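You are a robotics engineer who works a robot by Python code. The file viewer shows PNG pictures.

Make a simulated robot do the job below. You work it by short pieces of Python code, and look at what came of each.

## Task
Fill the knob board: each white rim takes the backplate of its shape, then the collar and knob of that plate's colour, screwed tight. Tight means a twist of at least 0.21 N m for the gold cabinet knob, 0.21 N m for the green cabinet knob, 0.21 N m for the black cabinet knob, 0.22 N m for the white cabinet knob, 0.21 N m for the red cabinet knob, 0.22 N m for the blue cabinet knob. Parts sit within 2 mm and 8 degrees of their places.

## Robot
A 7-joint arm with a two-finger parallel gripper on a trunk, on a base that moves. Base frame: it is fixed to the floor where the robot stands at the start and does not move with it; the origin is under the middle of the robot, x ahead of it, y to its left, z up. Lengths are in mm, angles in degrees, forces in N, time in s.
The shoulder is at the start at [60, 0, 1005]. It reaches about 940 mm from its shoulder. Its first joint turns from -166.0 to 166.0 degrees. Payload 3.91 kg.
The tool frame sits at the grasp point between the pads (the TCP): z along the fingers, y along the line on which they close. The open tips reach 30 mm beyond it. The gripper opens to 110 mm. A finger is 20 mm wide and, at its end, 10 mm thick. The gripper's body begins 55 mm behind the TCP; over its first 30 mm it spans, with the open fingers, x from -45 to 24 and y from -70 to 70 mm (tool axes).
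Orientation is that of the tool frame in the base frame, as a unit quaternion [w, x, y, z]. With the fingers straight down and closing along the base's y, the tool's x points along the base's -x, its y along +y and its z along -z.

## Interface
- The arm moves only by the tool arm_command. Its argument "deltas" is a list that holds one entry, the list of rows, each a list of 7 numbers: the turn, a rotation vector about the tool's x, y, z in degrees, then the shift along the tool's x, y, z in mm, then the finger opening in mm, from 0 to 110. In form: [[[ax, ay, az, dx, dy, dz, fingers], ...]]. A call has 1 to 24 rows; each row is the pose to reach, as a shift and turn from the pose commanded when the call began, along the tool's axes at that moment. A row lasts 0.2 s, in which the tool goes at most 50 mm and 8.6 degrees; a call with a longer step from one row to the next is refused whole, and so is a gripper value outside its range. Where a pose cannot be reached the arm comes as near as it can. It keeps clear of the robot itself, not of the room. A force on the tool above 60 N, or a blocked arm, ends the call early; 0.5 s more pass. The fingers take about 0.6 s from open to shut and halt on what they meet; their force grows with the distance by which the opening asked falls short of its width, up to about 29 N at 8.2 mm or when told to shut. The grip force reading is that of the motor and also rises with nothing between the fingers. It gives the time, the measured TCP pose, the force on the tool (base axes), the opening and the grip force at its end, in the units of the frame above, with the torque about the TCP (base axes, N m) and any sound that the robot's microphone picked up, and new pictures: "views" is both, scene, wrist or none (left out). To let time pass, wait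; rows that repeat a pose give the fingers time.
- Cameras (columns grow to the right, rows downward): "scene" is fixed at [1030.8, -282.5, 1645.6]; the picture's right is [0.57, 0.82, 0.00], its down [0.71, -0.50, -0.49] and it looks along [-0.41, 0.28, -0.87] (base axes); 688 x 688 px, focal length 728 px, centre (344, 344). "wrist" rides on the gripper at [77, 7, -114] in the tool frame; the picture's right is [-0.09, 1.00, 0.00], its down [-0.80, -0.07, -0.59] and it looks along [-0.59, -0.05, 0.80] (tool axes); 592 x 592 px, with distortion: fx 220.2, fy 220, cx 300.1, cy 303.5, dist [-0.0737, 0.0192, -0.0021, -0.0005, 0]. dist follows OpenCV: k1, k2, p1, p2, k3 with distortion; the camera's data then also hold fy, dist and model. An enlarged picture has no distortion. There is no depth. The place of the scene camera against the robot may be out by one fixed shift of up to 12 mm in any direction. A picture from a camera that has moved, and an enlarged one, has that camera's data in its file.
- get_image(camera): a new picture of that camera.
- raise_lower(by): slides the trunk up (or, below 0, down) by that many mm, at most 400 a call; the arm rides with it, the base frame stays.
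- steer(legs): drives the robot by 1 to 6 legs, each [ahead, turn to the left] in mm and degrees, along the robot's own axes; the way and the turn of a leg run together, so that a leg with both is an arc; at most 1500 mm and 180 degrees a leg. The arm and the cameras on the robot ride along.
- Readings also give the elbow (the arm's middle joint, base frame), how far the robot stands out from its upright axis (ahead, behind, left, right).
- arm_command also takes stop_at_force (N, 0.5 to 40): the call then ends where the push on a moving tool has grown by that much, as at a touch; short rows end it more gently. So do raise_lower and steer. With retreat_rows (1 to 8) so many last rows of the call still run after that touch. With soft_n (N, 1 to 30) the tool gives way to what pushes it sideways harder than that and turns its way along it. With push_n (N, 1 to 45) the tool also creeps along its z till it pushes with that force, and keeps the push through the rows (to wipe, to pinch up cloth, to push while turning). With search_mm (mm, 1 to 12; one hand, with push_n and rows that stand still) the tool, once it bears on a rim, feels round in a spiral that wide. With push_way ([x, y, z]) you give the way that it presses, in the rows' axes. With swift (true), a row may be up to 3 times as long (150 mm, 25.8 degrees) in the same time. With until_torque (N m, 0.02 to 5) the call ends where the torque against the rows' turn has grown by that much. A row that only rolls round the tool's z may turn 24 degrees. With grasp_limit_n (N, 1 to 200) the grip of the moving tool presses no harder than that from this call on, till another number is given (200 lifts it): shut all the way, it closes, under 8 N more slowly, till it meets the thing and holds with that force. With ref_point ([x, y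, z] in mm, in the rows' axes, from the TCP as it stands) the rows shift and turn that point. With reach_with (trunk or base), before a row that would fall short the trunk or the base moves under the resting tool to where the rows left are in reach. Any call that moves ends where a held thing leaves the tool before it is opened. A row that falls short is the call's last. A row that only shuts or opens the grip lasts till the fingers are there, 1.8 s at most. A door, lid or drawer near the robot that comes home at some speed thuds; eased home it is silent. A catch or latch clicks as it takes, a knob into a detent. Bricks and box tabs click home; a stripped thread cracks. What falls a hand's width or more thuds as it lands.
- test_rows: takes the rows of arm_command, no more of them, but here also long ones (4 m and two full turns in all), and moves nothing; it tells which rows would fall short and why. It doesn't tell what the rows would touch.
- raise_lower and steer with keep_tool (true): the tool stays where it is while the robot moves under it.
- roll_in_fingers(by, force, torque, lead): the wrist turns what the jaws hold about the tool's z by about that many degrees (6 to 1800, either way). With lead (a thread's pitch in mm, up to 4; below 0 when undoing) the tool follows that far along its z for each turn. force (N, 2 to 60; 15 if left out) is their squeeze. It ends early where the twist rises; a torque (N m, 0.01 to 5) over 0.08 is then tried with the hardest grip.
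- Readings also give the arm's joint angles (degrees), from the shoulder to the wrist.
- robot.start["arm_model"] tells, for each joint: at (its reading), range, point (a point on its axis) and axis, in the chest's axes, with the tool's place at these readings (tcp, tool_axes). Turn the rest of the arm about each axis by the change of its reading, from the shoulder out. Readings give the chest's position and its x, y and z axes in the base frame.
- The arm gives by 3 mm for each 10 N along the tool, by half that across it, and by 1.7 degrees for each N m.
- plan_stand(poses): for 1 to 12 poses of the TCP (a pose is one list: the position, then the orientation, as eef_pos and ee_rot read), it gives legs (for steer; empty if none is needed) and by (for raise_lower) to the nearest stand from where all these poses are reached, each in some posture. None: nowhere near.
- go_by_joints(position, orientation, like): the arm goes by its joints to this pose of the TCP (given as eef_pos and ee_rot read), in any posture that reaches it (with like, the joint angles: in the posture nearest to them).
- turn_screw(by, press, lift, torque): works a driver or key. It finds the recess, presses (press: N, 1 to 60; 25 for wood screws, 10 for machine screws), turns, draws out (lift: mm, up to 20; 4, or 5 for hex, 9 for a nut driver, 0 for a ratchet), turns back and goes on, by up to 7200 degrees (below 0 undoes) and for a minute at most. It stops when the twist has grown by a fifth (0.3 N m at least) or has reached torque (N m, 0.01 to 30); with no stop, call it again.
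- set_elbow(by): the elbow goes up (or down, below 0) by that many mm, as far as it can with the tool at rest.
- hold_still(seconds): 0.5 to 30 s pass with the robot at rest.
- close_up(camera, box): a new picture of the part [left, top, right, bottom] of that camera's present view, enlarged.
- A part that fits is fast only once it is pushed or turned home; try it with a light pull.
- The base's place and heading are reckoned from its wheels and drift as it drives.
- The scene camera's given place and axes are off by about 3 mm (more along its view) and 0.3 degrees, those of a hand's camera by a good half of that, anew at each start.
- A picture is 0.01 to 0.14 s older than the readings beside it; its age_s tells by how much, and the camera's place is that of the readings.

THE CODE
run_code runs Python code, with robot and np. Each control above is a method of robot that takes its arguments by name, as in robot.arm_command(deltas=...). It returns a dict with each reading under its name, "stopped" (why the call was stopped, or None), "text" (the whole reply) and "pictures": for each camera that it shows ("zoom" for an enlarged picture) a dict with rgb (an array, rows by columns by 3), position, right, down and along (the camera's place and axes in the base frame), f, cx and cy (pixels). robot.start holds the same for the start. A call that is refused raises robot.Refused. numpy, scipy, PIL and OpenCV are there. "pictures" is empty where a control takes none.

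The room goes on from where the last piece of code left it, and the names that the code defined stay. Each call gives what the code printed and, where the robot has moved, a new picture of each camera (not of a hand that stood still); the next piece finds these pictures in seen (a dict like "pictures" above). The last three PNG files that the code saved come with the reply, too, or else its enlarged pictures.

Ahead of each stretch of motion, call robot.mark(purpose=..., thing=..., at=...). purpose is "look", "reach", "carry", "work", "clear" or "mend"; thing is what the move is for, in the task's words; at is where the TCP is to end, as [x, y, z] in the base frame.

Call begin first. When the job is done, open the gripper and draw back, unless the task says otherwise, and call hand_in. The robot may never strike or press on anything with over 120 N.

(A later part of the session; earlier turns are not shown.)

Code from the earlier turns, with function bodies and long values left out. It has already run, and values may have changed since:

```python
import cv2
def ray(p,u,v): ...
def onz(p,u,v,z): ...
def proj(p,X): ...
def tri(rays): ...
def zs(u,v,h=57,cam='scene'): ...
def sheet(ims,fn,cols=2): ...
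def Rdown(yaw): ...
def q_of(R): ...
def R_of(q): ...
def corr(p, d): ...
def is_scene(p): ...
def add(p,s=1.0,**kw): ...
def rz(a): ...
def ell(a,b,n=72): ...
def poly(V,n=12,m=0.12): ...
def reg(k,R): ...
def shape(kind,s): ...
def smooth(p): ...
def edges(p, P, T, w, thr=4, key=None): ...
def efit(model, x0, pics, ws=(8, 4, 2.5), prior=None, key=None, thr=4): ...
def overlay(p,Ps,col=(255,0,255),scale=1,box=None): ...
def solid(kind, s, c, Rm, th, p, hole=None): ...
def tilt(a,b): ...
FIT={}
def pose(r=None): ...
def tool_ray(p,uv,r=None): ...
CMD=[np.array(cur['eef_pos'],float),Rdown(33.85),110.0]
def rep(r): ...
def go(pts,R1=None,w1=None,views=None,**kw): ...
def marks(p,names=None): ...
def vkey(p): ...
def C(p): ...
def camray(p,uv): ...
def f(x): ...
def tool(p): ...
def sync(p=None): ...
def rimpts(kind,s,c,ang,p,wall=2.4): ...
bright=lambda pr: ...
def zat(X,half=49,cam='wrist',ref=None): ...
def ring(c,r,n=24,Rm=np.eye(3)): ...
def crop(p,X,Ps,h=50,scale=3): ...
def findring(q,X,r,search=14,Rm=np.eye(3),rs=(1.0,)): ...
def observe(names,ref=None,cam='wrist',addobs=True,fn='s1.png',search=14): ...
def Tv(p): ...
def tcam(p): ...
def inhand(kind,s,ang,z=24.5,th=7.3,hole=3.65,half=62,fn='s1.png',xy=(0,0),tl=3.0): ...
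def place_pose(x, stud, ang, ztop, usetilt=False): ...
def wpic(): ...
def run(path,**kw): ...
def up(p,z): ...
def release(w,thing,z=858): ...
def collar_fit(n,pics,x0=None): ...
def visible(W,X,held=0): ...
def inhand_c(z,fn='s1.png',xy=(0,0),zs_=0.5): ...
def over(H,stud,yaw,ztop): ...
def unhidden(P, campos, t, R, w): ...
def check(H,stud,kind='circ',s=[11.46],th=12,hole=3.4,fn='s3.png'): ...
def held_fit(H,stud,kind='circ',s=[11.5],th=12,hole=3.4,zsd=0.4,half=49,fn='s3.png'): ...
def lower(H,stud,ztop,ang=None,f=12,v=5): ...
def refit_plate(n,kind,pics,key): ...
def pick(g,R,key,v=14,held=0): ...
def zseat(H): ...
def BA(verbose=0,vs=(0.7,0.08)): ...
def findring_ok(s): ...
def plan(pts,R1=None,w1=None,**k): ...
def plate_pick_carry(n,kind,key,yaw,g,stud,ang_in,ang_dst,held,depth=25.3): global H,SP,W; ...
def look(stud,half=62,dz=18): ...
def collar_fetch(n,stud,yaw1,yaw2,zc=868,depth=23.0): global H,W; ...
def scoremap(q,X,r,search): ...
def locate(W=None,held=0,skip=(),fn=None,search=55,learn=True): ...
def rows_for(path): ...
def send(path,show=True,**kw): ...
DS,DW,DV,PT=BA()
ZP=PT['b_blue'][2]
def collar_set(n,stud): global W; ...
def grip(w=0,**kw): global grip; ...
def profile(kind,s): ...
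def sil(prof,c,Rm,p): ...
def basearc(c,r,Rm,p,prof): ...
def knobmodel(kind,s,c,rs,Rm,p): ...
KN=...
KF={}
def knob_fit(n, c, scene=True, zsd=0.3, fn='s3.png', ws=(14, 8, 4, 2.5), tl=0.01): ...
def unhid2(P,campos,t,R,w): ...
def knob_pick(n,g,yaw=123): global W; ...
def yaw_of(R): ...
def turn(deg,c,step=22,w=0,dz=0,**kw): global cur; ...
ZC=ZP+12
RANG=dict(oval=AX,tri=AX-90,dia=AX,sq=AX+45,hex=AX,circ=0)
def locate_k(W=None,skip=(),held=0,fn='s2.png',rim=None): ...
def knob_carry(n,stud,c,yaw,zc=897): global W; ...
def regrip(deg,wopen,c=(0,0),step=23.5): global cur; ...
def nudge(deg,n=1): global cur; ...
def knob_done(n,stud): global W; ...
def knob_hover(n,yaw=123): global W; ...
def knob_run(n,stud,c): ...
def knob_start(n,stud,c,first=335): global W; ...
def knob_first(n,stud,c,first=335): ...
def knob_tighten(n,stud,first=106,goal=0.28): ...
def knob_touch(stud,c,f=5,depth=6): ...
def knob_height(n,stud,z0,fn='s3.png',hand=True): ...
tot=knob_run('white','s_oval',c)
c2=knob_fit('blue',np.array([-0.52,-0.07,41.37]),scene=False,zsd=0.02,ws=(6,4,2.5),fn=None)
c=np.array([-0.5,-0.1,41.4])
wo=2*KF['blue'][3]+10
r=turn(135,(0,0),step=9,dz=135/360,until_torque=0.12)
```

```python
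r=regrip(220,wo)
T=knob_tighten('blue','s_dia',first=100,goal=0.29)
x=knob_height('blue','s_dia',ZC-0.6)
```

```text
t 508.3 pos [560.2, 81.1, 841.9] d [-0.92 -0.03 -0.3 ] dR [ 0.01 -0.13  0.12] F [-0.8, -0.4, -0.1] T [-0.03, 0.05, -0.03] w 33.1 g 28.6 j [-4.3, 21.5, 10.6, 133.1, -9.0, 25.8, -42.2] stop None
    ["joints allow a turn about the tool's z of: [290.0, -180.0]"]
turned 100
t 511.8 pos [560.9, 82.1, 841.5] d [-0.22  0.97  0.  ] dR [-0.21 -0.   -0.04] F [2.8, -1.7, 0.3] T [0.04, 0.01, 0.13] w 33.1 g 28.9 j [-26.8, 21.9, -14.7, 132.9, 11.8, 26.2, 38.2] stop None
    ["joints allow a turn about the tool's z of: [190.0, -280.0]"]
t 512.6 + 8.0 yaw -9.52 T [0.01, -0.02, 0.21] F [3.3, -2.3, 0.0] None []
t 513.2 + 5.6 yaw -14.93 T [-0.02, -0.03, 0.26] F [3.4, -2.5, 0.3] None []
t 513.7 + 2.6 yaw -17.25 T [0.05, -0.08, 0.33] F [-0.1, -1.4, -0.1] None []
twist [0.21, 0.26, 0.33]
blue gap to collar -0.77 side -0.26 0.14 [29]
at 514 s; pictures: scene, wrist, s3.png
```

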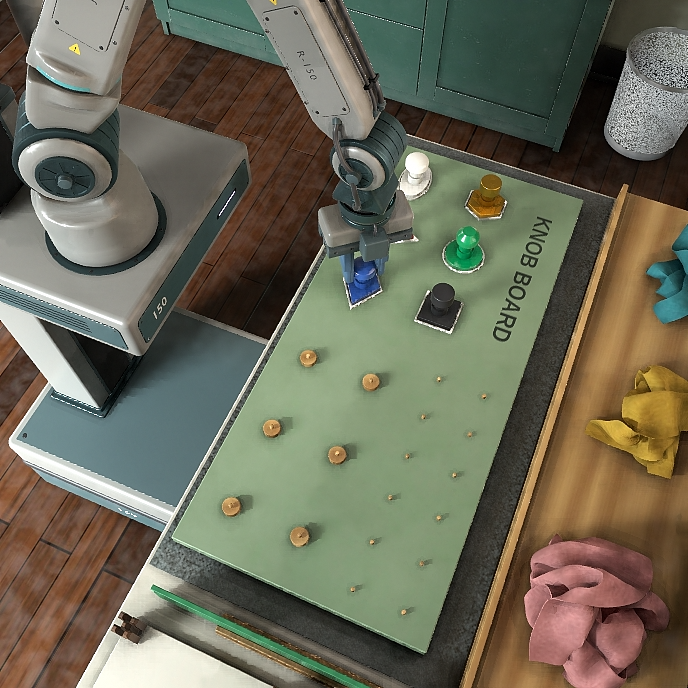

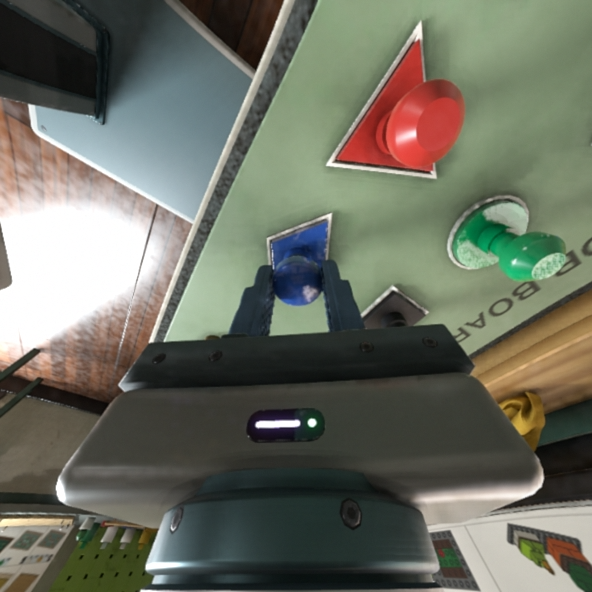

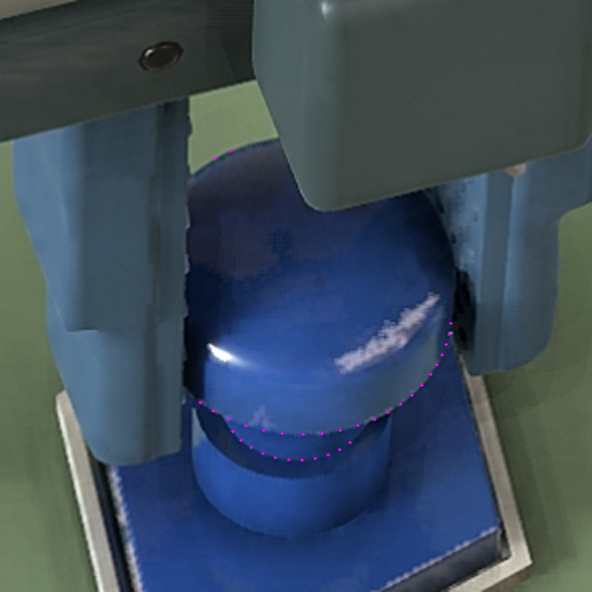

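```python
CMD[2]=0;release(60,'blue cabinet knob',900)
end=np.array([640,-50,1010.])
robot.mark(purpose='clear',thing='knob board',at=list(end))
r=go([up(CMD[0],930),end],None,110,v=40,blend=30,w_span=(0.4,0.9))
ims=[]
for n,st,pl,kind in (('white','oval','white','ell'),('red','tri','red','tri'),('blue','dia','blue','dia'),('gold','hex','gold','hex'),('green','circ','green','circ'),('black','sq','black','sq')):
    z=zat(up(PT['s_'+st],800),57,'scene');q=C(z);s=list(FIT['pl_'+pl][8:]);c0=up(PT['s_'+st],ZP)
    P0,T0=shape(kind,s)
    def m(x,p):
        Rm=rz(x[3]);P=P0@Rm.T+x[:3];T=T0@Rm.T
        hull=cv2.convexHull(proj(p,np.r_[sil(profile(KN[n][0],KF[n][3:]),up(c0,ZC),np.eye(3),p)[0],ring(c0,12),ring(up(c0,ZC),12)]).astype(np.float32))
        return P,T,np.array([cv2.pointPolygonTest(hull,(float(u),float(v)),True)<-5 for u,v in proj(p,P)])
    x,e,cnt=efit(m,[*c0,RANG[st]],[q],ws=(4,3,2.5),prior=[1,1,0.05,3 if st!='circ' else .01])
    print(n,'plate off',x[:3]-c0,'angle off',round(x[3]-RANG[st],2),round(e,2),cnt);knob_height(n,'s_'+st,ZC-0.3,fn=None,hand=False)
    ims.append(z['rgb'][130:560,130:560])
sheet(ims,'s1.png',3)
```

```text
t 516.6 pos [639.7, -51.5, 1010.4] d [-0.3 -1.5  0.4] dR [-0.11 -0.   -0.07] F [-0.4, -0.4, 0.6] T [-0.02, 0.05, -0.01] w 110.1 g 0.0 j [-22.0, 0.2, -33.5, 124.9, 0.1, 54.9, 40.4] stop None
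    ["joints allow a turn about the tool's z of: [130.0, -210.0]"]
white plate off [ 0.63 -0.81 -0.  ] angle off 0.03 0.41 [51]
white gap to collar -0.55 side -0.39 0.32 [74]
red plate off [-0.14 -0.57  0.  ] angle off -0.04 0.27 [24]
red gap to collar -0.43 side -0.32 0.31 [107]
blue plate off [0.4  0.15 0.  ] angle off -0.46 0.26 [31]
blue gap to collar -0.78 side -0.27 0.3 [50]
gold plate off [-0.13  0.22  0.  ] angle off -0.11 0.2 [51]
gold gap to collar -0.39 side -0.24 0.32 [74]
green plate off [ 0.21 -0.64 -0.  ] angle off -0.0 0.66 [37]
green gap to collar -0.52 side -0.27 0.15 [108]
black plate off [ 0.14 -0.46  0.  ] angle off 0.41 0.1 [21]
black gap to collar -0.68 side -0.18 0.23 [62]
at 517 s; pictures: scene, wrist, s1.png
```

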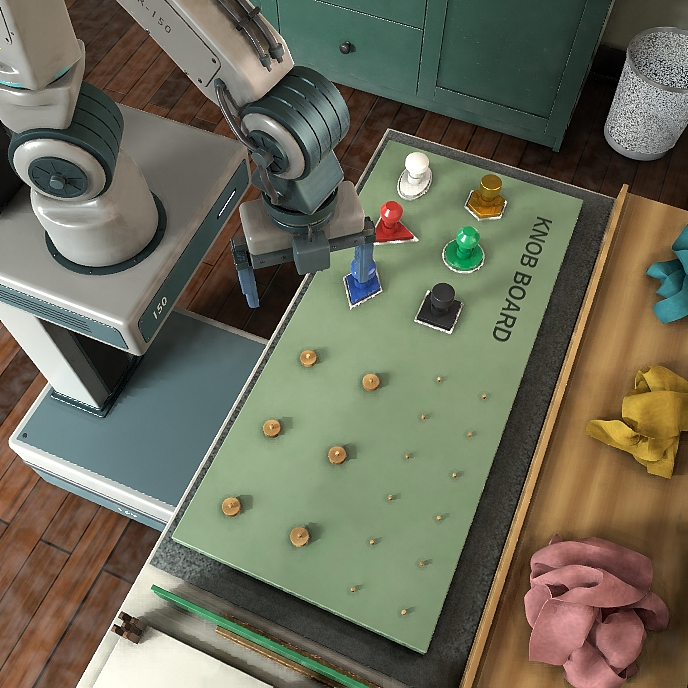

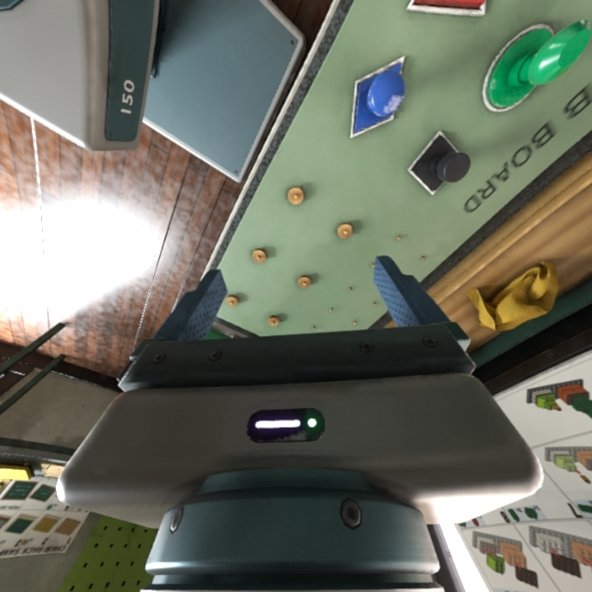

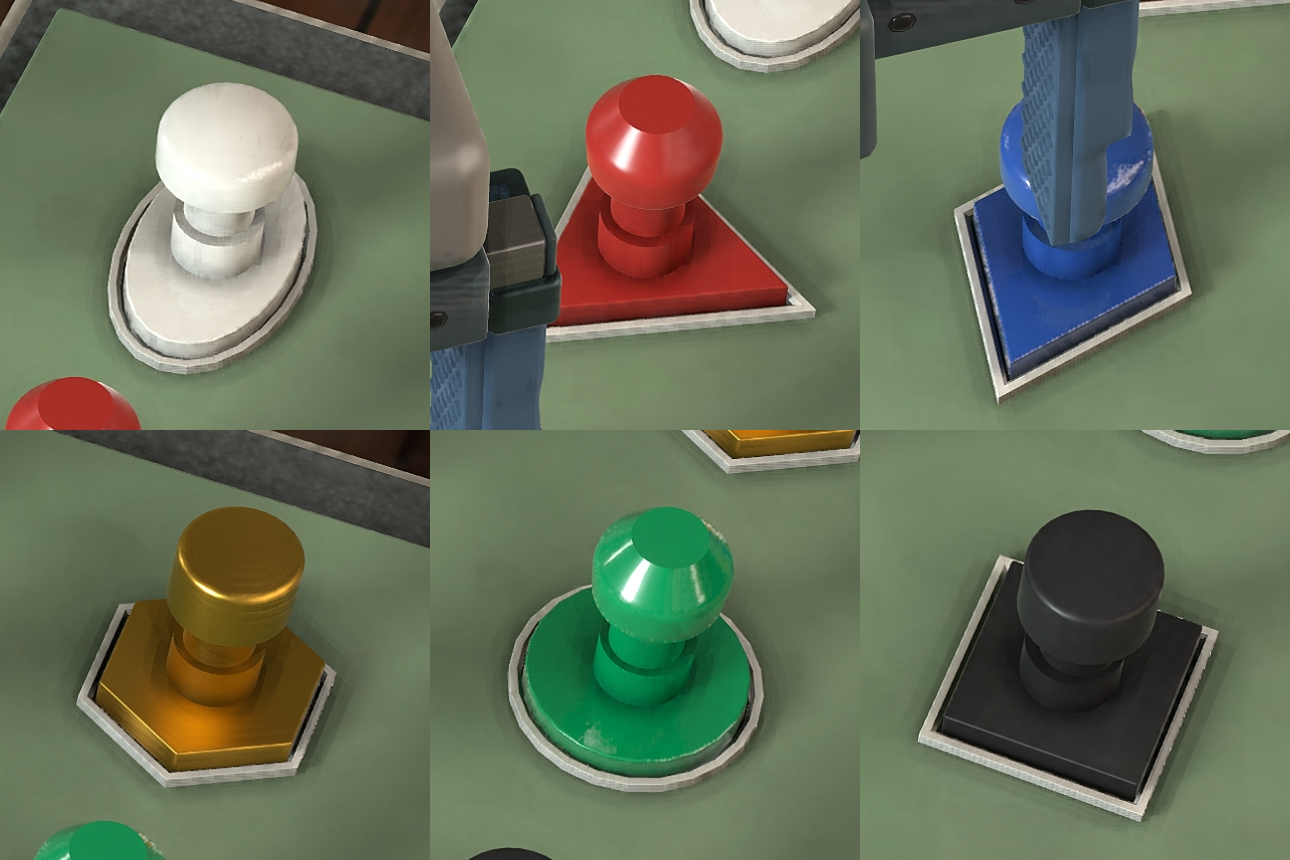

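Request:
hand_in()

```text
Handed in.
```

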